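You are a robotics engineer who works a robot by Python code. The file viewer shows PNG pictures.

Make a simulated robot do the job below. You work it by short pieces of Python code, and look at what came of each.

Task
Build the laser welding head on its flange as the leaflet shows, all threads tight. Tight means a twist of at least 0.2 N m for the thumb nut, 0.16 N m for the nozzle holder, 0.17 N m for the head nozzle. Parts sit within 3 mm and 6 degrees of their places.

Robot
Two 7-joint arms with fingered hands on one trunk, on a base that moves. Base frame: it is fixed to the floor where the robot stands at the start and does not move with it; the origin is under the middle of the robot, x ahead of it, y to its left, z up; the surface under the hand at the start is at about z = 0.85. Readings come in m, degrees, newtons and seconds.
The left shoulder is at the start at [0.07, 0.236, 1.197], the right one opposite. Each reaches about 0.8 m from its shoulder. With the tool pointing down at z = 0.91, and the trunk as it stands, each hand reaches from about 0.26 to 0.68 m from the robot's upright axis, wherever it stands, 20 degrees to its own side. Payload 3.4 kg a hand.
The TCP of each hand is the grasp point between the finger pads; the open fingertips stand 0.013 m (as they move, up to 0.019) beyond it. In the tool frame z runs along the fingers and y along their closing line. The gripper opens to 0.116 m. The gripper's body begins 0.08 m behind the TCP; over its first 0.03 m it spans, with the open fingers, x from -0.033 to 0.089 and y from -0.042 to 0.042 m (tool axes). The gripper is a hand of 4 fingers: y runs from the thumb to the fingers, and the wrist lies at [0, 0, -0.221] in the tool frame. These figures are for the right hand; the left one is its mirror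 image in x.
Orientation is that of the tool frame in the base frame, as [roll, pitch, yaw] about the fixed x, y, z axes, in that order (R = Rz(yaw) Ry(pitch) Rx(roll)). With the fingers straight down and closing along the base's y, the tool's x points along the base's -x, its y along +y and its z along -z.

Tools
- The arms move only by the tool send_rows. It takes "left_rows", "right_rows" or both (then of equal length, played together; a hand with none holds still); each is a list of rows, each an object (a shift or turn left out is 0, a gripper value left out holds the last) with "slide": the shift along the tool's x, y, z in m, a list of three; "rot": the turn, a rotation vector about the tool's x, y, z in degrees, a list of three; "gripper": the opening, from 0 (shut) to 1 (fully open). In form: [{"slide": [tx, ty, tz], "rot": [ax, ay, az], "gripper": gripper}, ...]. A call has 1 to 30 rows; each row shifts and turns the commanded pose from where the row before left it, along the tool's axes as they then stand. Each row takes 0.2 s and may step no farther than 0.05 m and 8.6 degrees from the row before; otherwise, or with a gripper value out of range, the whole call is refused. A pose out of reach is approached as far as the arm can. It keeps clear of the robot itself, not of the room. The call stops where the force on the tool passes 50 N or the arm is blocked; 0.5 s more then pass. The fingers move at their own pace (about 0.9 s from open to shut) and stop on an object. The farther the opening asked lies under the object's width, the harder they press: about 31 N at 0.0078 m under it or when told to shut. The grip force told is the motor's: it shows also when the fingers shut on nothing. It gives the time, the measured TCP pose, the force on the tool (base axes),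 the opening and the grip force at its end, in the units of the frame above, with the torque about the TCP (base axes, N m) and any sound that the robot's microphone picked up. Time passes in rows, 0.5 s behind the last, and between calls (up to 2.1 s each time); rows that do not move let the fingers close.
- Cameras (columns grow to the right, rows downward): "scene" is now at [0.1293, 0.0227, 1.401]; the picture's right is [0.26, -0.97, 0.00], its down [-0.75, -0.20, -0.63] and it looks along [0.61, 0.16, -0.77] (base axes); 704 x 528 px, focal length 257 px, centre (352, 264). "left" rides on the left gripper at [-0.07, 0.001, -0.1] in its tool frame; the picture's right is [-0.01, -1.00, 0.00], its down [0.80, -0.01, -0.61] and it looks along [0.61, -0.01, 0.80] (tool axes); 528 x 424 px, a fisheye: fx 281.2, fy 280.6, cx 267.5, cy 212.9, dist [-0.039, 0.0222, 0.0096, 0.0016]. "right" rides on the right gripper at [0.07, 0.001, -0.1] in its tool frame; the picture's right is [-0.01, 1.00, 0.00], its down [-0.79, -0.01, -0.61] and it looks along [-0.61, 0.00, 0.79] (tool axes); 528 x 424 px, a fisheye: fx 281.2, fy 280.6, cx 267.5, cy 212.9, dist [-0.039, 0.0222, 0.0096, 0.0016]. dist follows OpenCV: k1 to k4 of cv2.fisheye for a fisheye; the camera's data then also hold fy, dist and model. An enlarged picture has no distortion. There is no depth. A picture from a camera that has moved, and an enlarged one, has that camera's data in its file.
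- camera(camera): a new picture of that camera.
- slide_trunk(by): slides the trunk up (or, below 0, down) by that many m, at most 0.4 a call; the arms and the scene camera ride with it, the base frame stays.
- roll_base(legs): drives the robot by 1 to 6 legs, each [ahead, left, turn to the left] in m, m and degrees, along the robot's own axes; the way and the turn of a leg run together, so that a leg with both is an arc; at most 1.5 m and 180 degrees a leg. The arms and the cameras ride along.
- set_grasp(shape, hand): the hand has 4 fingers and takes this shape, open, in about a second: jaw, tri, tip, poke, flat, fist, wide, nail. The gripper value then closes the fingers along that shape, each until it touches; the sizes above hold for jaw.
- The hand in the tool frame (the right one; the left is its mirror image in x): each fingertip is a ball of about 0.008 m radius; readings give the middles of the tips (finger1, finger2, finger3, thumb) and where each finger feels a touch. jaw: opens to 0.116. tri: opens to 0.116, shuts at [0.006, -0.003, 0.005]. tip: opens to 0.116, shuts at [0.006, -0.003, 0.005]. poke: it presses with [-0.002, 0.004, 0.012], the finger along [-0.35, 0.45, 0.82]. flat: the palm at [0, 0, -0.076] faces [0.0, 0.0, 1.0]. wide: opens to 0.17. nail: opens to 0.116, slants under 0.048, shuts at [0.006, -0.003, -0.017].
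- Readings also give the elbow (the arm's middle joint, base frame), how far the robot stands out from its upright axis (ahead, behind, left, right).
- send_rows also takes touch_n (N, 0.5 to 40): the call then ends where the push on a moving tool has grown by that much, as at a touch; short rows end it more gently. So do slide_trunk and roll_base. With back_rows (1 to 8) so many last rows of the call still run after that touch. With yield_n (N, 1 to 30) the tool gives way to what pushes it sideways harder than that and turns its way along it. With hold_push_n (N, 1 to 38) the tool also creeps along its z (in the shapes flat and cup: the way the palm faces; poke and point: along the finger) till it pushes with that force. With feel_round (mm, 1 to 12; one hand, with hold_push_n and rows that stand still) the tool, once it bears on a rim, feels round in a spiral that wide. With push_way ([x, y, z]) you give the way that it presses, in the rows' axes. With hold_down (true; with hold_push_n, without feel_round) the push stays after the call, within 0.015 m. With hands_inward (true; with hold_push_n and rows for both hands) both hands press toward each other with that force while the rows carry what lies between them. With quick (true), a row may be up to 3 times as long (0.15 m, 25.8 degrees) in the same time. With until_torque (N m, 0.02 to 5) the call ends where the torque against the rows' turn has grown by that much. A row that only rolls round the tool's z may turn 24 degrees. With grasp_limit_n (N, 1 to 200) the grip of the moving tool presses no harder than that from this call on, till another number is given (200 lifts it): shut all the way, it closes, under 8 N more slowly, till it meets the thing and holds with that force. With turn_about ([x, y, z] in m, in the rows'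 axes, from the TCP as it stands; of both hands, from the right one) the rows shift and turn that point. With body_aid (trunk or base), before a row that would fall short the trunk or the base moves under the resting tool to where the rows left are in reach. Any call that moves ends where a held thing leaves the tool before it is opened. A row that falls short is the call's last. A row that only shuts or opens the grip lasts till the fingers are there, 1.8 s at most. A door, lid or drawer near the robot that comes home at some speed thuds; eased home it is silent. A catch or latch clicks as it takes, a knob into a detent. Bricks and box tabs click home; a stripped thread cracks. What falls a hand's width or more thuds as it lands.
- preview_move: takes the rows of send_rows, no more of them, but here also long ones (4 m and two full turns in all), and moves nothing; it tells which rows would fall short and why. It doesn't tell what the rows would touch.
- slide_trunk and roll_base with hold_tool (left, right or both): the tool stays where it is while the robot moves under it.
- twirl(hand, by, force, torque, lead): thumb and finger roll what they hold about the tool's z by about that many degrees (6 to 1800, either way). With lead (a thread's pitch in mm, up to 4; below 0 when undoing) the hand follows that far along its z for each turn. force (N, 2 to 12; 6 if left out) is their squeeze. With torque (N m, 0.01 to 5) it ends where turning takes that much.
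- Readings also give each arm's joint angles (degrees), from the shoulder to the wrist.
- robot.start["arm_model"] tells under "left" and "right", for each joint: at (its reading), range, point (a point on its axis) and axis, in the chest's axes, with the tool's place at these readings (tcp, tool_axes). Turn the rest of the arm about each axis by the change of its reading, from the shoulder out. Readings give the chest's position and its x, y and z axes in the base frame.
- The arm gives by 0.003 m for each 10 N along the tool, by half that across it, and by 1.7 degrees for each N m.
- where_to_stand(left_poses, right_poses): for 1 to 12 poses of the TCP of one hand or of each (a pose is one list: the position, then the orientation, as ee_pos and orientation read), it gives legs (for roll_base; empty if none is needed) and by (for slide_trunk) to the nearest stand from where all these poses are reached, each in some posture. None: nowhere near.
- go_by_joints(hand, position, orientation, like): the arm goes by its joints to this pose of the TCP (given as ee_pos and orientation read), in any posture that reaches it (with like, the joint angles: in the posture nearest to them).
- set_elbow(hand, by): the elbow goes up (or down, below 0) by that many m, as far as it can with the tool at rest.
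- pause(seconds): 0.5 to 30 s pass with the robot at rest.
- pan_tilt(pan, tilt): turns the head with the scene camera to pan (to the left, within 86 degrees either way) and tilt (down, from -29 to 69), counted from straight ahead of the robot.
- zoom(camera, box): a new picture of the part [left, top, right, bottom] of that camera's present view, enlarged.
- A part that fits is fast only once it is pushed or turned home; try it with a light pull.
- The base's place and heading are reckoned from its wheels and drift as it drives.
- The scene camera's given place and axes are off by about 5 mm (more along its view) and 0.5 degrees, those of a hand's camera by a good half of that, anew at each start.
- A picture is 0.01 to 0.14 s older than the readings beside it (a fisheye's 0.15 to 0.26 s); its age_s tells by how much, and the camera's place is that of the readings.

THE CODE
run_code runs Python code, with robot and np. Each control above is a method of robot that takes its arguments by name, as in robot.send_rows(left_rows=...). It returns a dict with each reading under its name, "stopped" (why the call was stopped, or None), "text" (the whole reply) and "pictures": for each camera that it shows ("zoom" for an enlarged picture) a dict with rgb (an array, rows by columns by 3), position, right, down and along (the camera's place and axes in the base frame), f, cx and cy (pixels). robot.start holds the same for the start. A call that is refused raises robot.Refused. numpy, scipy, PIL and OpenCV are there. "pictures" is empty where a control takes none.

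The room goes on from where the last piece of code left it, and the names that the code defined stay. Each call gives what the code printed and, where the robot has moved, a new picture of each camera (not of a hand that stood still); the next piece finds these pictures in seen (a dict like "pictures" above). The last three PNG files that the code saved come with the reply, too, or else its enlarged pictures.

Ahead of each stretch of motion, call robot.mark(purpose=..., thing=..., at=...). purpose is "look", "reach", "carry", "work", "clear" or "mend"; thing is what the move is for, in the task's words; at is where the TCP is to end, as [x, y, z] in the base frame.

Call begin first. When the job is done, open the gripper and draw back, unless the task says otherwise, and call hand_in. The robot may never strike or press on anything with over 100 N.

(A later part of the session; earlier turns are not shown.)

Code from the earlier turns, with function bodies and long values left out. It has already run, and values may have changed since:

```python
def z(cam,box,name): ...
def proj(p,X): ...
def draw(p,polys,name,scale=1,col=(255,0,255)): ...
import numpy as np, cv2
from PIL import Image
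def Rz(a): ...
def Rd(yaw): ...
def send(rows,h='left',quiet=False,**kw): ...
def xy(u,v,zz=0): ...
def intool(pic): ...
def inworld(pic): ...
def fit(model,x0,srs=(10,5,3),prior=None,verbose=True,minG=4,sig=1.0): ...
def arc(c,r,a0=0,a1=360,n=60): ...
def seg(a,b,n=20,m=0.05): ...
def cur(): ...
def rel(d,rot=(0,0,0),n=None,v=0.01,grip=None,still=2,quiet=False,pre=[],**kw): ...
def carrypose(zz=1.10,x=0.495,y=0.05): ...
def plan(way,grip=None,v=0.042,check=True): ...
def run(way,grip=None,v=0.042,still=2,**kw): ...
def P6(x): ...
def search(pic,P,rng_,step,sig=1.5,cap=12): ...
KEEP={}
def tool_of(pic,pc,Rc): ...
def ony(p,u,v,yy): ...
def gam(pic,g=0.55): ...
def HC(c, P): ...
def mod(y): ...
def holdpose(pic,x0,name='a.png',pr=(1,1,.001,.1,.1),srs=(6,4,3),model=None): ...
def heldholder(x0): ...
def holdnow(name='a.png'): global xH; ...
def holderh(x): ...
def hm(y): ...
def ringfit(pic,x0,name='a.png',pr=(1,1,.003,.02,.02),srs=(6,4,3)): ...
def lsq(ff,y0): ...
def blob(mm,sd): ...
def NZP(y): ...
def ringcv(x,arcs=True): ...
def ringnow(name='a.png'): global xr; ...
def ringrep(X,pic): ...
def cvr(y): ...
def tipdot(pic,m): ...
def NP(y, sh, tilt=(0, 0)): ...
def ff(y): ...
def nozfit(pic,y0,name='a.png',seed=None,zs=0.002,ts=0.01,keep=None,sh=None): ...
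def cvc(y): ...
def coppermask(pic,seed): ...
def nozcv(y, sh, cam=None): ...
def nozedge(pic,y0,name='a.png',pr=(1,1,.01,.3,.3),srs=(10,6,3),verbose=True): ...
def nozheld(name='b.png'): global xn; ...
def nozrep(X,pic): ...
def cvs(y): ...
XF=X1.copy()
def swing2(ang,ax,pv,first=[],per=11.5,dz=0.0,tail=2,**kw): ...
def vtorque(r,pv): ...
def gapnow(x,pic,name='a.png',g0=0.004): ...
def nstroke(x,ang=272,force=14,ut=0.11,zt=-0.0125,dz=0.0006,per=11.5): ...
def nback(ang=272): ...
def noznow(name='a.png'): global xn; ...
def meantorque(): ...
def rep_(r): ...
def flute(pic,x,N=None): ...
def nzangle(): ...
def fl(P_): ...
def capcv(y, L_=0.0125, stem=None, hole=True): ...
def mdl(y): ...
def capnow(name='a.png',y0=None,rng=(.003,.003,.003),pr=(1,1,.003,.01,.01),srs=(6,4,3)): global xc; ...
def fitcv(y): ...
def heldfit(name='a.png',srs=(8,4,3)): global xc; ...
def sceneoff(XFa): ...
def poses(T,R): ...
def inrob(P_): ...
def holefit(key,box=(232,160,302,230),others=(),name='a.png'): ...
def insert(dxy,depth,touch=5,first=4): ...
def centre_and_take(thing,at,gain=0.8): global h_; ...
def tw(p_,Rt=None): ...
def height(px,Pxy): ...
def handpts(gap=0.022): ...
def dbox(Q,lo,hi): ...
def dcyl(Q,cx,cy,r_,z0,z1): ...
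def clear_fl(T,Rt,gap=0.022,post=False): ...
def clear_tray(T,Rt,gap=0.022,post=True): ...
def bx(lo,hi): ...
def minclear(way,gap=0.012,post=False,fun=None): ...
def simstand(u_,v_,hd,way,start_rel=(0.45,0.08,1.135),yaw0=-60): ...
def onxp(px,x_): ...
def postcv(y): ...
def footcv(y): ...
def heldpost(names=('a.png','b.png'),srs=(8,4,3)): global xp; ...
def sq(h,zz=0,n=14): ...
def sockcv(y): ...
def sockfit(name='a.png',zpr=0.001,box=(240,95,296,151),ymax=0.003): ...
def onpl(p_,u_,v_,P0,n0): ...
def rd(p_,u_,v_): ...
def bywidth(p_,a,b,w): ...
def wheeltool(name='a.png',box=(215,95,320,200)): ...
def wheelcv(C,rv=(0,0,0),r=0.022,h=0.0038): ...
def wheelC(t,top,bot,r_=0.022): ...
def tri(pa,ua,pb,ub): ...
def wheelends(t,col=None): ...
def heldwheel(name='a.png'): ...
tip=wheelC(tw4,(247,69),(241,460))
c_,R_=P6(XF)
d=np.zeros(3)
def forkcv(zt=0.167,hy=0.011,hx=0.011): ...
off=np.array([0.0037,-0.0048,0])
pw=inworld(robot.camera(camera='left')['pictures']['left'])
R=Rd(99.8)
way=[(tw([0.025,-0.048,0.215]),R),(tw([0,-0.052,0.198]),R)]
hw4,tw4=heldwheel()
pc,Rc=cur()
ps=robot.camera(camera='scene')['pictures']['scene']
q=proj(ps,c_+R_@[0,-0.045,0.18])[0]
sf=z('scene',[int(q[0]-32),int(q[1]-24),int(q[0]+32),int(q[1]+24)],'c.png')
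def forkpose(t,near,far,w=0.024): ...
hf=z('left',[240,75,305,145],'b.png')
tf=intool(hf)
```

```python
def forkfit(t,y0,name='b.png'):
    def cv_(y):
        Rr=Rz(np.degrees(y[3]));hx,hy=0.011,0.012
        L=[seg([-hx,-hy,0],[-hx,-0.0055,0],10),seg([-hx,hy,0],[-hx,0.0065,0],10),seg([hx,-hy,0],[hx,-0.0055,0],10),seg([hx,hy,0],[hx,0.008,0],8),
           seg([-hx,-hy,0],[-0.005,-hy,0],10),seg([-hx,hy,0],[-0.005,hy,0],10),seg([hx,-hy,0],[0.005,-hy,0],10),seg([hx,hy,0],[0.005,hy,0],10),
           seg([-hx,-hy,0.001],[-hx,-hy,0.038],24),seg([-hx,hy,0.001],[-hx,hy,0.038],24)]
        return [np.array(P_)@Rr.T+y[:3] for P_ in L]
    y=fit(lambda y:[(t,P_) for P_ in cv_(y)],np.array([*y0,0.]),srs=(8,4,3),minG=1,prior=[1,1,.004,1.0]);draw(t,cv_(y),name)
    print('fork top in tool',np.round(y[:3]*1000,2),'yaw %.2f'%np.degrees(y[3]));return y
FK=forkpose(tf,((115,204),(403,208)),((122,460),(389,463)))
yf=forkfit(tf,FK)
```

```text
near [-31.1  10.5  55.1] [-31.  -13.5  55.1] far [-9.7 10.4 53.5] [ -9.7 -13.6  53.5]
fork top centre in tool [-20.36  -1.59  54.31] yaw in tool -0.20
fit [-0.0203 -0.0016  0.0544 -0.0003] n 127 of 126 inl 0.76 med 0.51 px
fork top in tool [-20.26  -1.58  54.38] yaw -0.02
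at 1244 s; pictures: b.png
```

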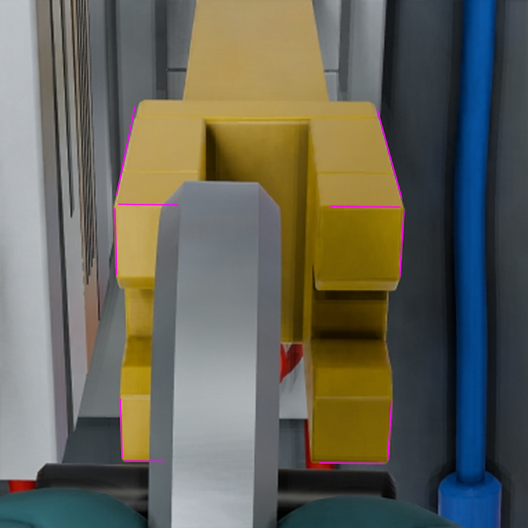

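```python
dv=yf[:3]-tip
r=rel([dv[0]*0.85,dv[1]*0.85,0.0065],n=3,quiet=True)
hw4,tw4=heldwheel();hf=z('left',[235,75,305,145],'b.png');tf=intool(hf)
y0=yf[:3]-[dv[0]*0.85,dv[1]*0.85,0.0065]
def forkcvT(y):
    hx,hy=0.011,0.012
    return np.concatenate([seg([-hx,-hy,0],[-hx,-0.0055,0],10),seg([-hx,hy,0],[-hx,0.0065,0],10),seg([-hx,-hy,0],[-0.005,-hy,0],10),seg([-hx,hy,0],[-0.005,hy,0],10),seg([-hx,-hy,0.001],[-hx,-hy,0.038],24),seg([-hx,hy,0.001],[-hx,hy,0.038],24)])+y
y0=y0+search(tf,forkcvT(y0),(.003,.003,0.0),(.0002,.0002,.001));yf=forkfit(tf,y0);print('wheel->fork',np.round((yf[:3]-tip)*1000,2))
```

```text
fit [-0.018   0.0029  0.0468  0.0008] n 104 of 126 inl 0.77 med 0.37 px
fork top in tool [-17.97   2.93  46.82] yaw 0.05
wheel->fork [-0.01  1.17 23.58]
at 1245 s; pictures: scene, left, a.png, b.png
```

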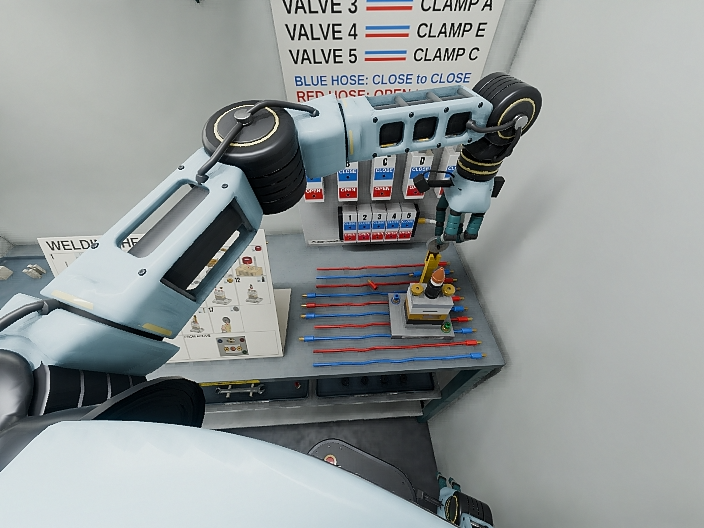

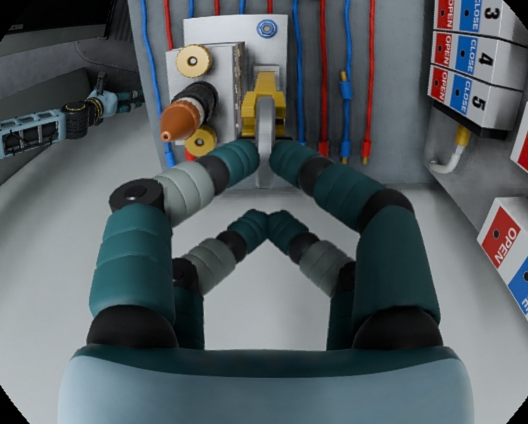

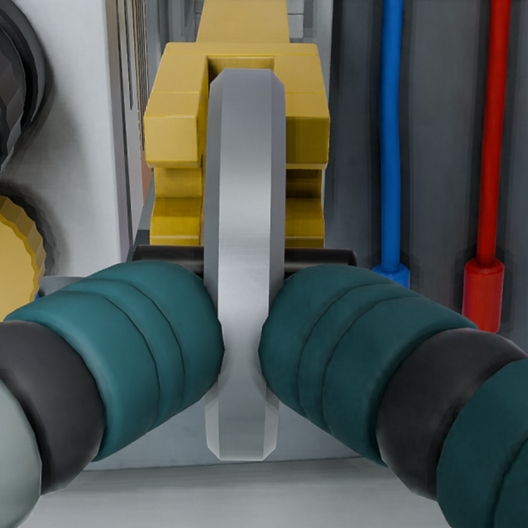

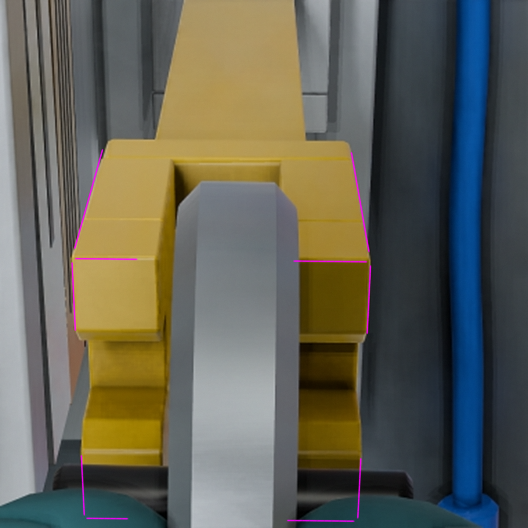

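```python
rows=[{'slide':[0,0.0007,0.001]},{'slide':[0,0,0.002]},{'slide':[0,0,0.002]}]+[{'slide':[0,0,0.0035]}]*4+[{},{}]
r=send(rows,touch_n=2.5)
hw4,tw4=heldwheel();hf=z('left',[228,80,304,156],'b.png');tf=intool(hf)
def forkfit2(t,y0,name='b.png'):
    def cv_(y):
        hx,hy=0.011,0.012
        L=[seg([-hx,-hy,0],[-hx,-0.0065,0],14),seg([-hx,hy,0],[-hx,0.0065,0],14),seg([-hx,-hy,0],[-0.005,-hy,0],10),seg([-hx,hy,0],[-0.005,hy,0],10),
           seg([-hx,-hy,0.001],[-hx,-hy,0.038],24),seg([-hx,hy,0.001],[-hx,hy,0.038],24)]
        return [np.array(P_)+y[:3] for P_ in L]
    y0=np.array(y0[:3])+search(t,np.concatenate(cv_(y0)),(.003,.003,0.002),(.0002,.0002,.001))
    y=fit(lambda y:[(t,P_) for P_ in cv_(y)],y0,srs=(8,4,3),minG=1,prior=[1,1,.004]);draw(t,cv_(y),name)
    print('fork top in tool',np.round(y[:3]*1000,2));return y
yf=forkfit2(tf,yf[:3]-[0,0.0007,0.019]);print('wheel->fork',np.round((yf[:3]-tip)*1000,2))
ps=robot.camera(camera='scene')['pictures']['scene'];q=proj(ps,c_+R_@[0,-0.045,0.165])[0]
sf=z('scene',[int(q[0]-32),int(q[1]-24),int(q[0]+32),int(q[1]+24)],'c.png')
```

```text
t 1247.1 stop None | p [ 0.7169 -0.4248  1.0865] yaw 99.60 z [-0.0014 -0.002  -1.    ] F [-0.4, 0.3, -1.2] T [-0.02, 0.02, 0.0] gap 0.0015 gf 9.6
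   q [100.9, 3.6, -95.6, 60.9, -78.0, 91.0, 77.2] elb [0.5746, -0.1535, 1.2963] base [0.1969, -0.3095, -10.8] chest z 1.2489
   > left_mean force: [-0.46, -0.82, -0.69]
   > left_touch: [[-0.019, 0.0052, 0.0037], -, -, [-0.0179, -0.0032, 0.004]]
   > right_mean force: [-0.07, -0.36, 0.24]
   > left joints allow a turn about the tool's z of: [250.0, -100.0]
fit [-0.0176  0.0034  0.0288] n 99 of 96 inl 0.78 med 0.26 px
fork top in tool [-17.59   3.45  28.81]
wheel->fork [0.37 1.69 5.57]
at 1247 s; pictures: scene, left, a.png, b.png, c.png
```

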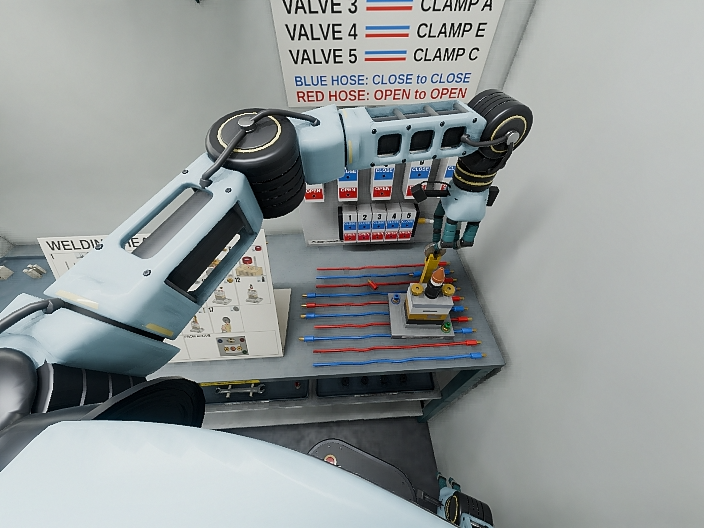

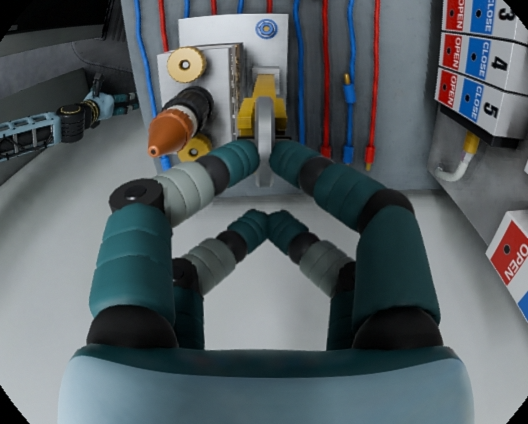

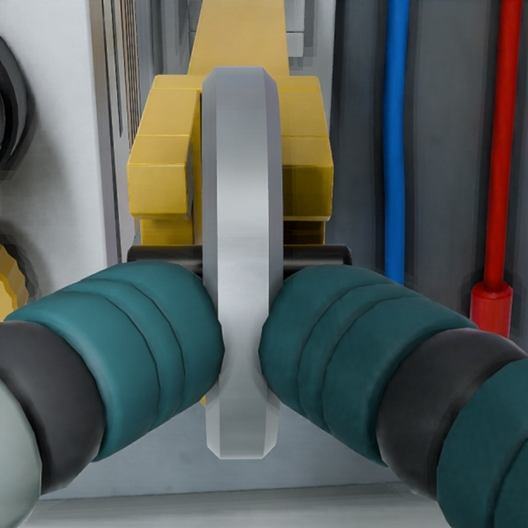

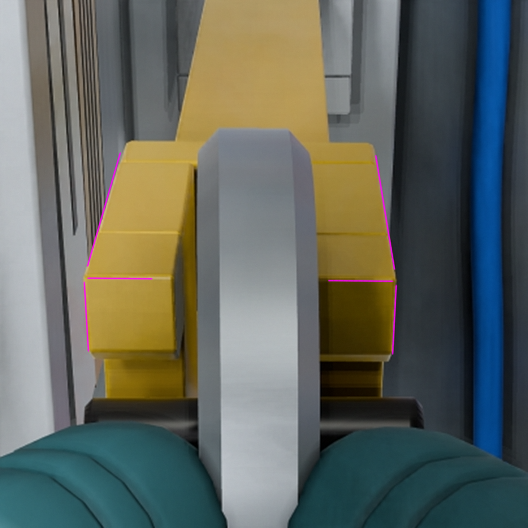

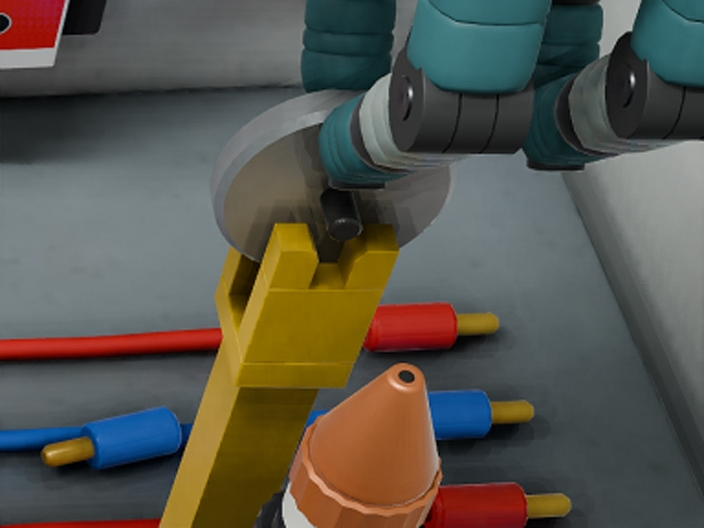

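```python
rows=[{'slide':[0.0002,0.0013,0.001]}]+[{'slide':[0,0,0.002]}]*4+[{'slide':[0,0,0.0013]}]*5+[{},{}]
r=send(rows,touch_n=3.5)
hw4,tw4=heldwheel();hf=z('left',[228,85,304,161],'b.png');tf=intool(hf)
yf=forkfit2(tf,yf[:3]-[0,0.001,0.012]);print('wheel->fork',np.round((yf[:3]-tip)*1000,2))
ps=robot.camera(camera='scene')['pictures']['scene'];q=proj(ps,c_+R_@[0,-0.045,0.16])[0]
sf=z('scene',[int(q[0]-32),int(q[1]-24),int(q[0]+32),int(q[1]+24)],'c.png')
```

```text
t 1250.1 stop stopped in row 12 (left hand): the force on the tool changed by as much as was asked; the commanded pose now lies on the row's line, as far along as the tool got | p [ 0.7137 -0.4252  1.0733] yaw 99.70 z [-0.0034 -0.0006 -1.    ] F [-1.9, -0.1, 0.3] T [0.04, -0.01, 0.04] gap 0.0021 gf 9.9
   q [99.8, 3.8, -96.3, 61.8, -78.7, 89.7, 77.7] elb [0.5721, -0.1511, 1.2935] base [0.1969, -0.3095, -10.8] chest z 1.2489
   > left_mean force: [-0.24, -0.11, 2.9]
   > left_touch: [[-0.0188, 0.0052, 0.0043], -, -, [-0.0188, -0.0023, 0.0048]]
   > right_mean force: [-0.02, 0.2, -0.42]
   > left joints allow a turn about the tool's z of: [250.0, -90.0]
   > heard: snap
   > stopped in row 12 (left hand): the force on the tool changed by as much as was asked; the commanded pose now lies on the row's line, as far along as the tool got
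fit [-0.0176  0.0018  0.0149] n 99 of 96 inl 0.87 med 0.27 px
fork top in tool [-17.57   1.76  14.92]
wheel->fork [ 0.39  0.   -8.32]
at 1250 s; pictures: scene, left, a.png, b.png, c.png
```

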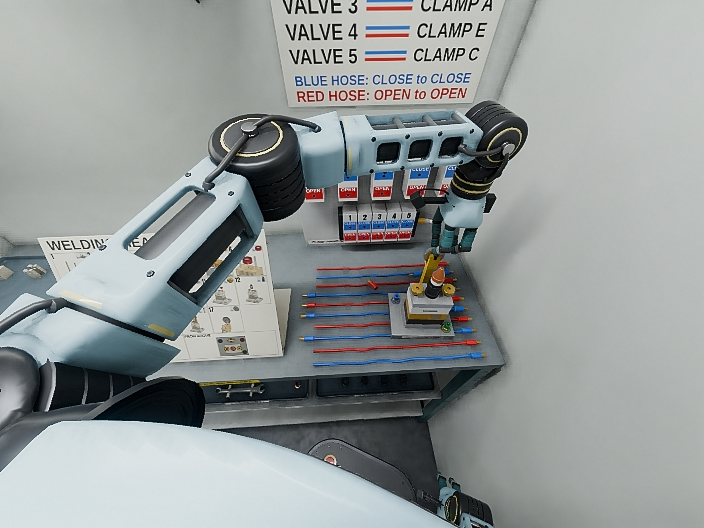

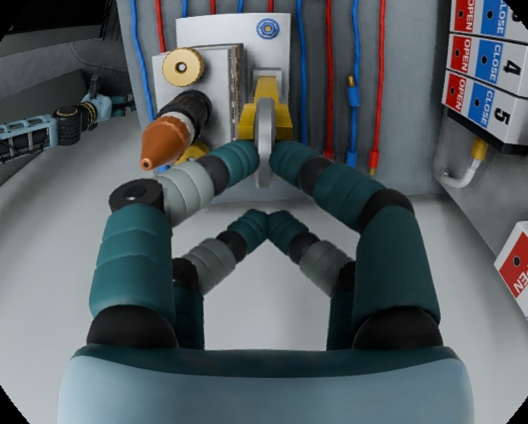

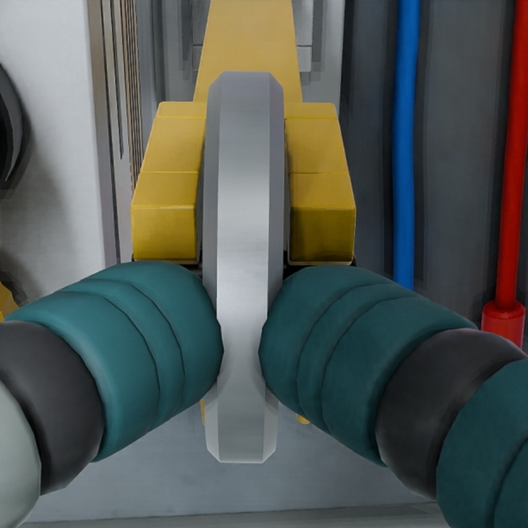

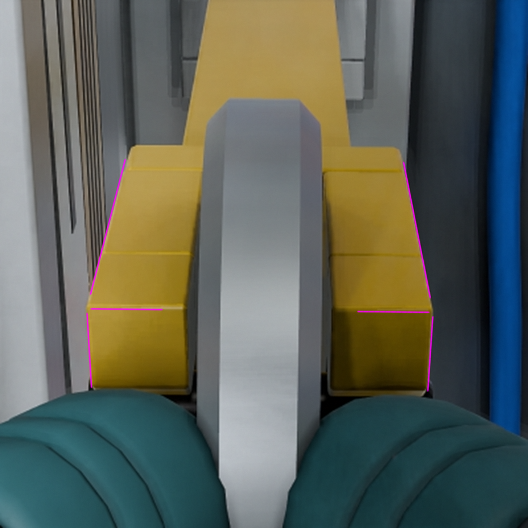

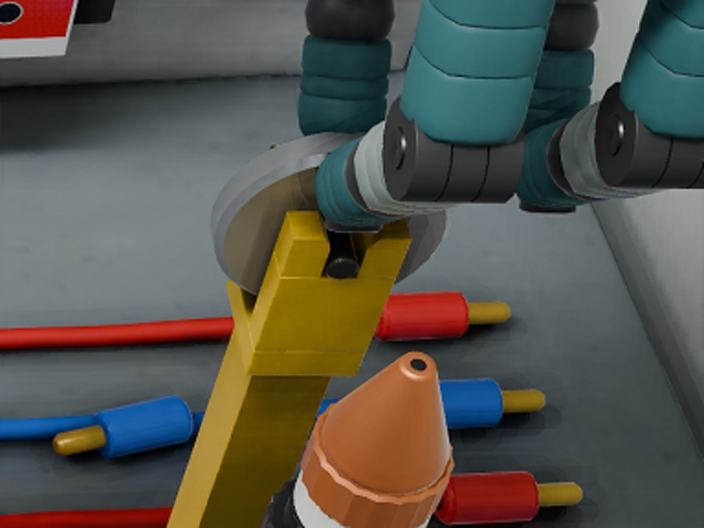

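```python
pc,Rc=cur()
way=[(pc+[0,0,0.035],Rc),(pc+[0,0,0.07]+R_@[0.02,0.0,0],Rc),(carrypose(1.17,0.41,0.11),Rd(100))]
print(minclear(way,gap=0.02))
rows,ok=plan(way,v=0.04)
if ok:
    robot.mark(purpose='clear',thing='wheel',at=way[-1][0].tolist())
    for i,r_ in enumerate(rows):
        if i==len(rows)-4: r_['gripper']=0.6
    r=send([{'gripper':0.17}]+rows+[{},{}],grasp_limit_n=200)
    ps=robot.camera(camera='scene')['pictures']['scene'];q=proj(ps,c_+R_@[0,-0.02,0.08])[0]
    p_=z('scene',[int(q[0]-72),int(q[1]-58),int(q[0]+72),int(q[1]+50)],'c.png')
    q=proj(ps,c_+R_@[0,-0.035,0.155])[0];sf=z('scene',[int(q[0]-36),int(q[1]-27),int(q[0]+36),int(q[1]+27)],'b.png')
```

```text
{'stack': '79(nail)', 'nuts': '62(nail)', 'nozzle': '16(middle)', 'plate': '193(nail)', 'redfit': '172(nail)', 'hoses': '200(nail)', 'wall': '97(wrist)', 'panel': '117(prox)'}
  q end [112.  39. -89. 107. -69.  99.  91.] q2max 39 q1min 100 q4max 107 q5min -79 q6max 99 q7 77..91 elbow vmax -0.130 err 0.0000 leaf 0.186
   8 every row is in reach
t 1253.1 stop None | p [ 0.6237 -0.2746  1.1669] yaw 100.20 z [ 0.0003 -0.0017 -1.    ] F [-0.7, 0.4, 0.9] T [0.04, -0.03, 0.04] gap 0.0685 gf 0.0
   q [110.9, 39.2, -88.2, 107.4, -69.9, 99.1, 90.9] elb [0.5479, 0.0141, 1.3296] base [0.197, -0.3095, -10.8] chest z 1.2482
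   > left_mean force: [-0.13, 0.25, -0.06]
   > right_mean force: [0.22, 0.36, 0.31]
   > left joints allow a turn about the tool's z of: [260.0, -110.0]
at 1253 s; pictures: scene, left, c.png, b.png
```

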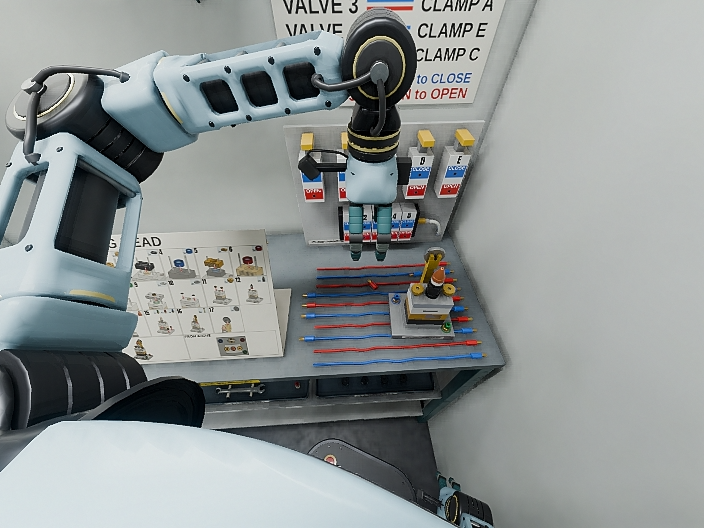

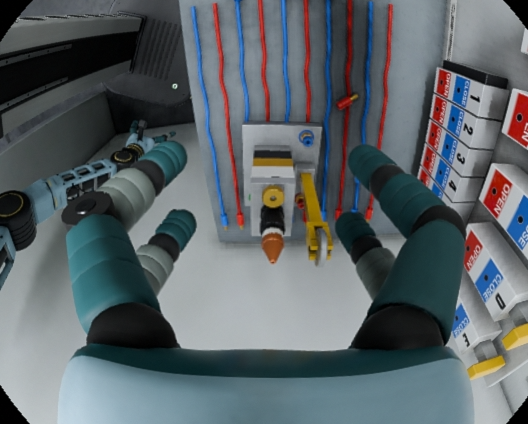

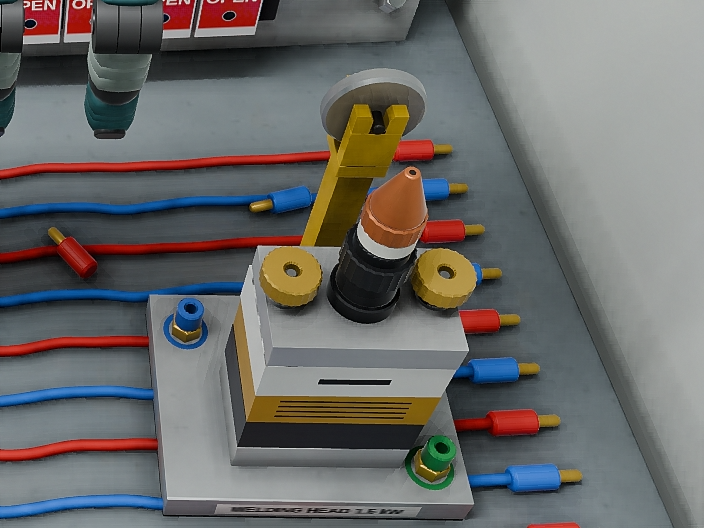

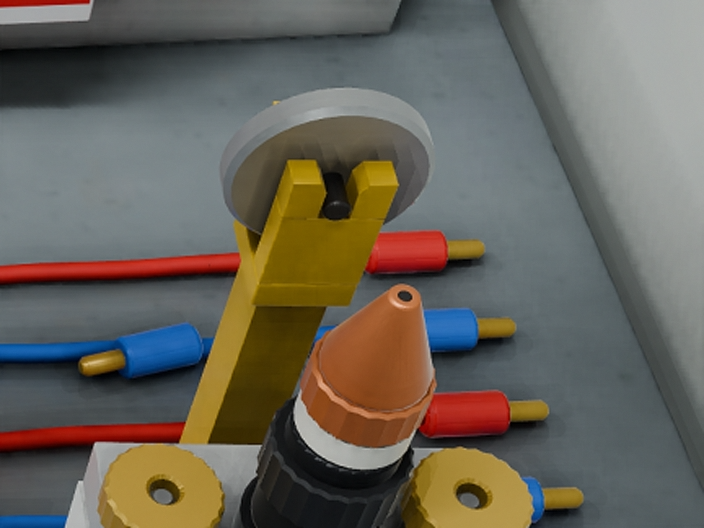

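```python
a_=z('left',[225,110,355,280],'a.png')
b_=z('scene',[120,295,275,370],'b.png')
s0=robot.start['pictures']['scene'];q=proj(s0,xy(0.6,-0.5,0.855))[0];print(q,s0['rgb'].shape)
im=Image.fromarray(s0['rgb']);x0,y0=int(q[0]),int(q[1])
im.crop((max(0,x0-130),max(0,y0-80),min(704,x0+130),min(528,y0+80))).resize((1040,640),Image.BICUBIC).save('c.png')
```

```text
[525.2192 257.3406] (528, 704, 3)
at 1253 s; pictures: a.png, b.png, c.png
```

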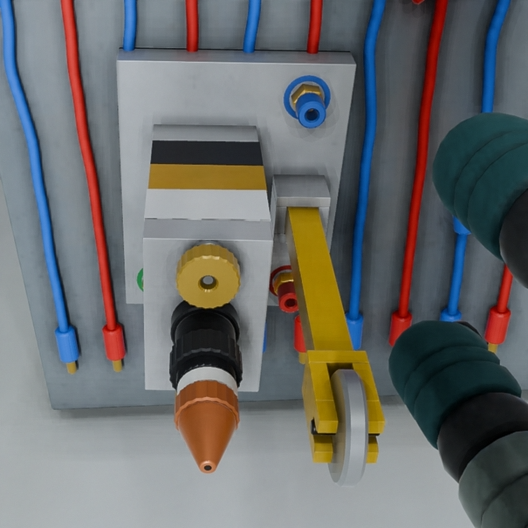

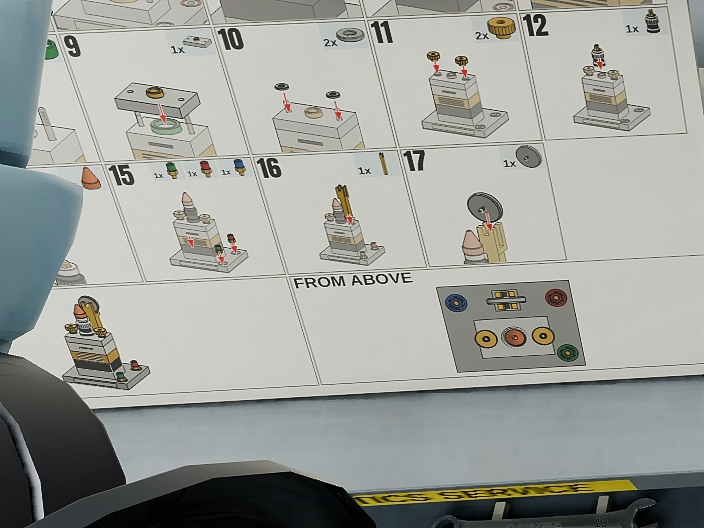

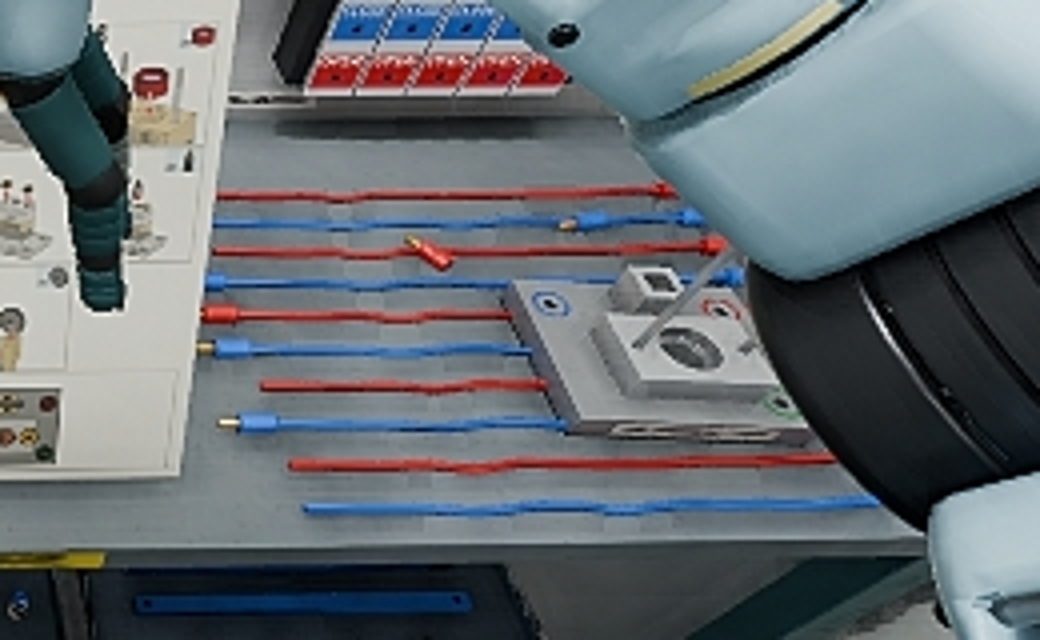

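Request:
hand_in()

```text
Handed in.
```

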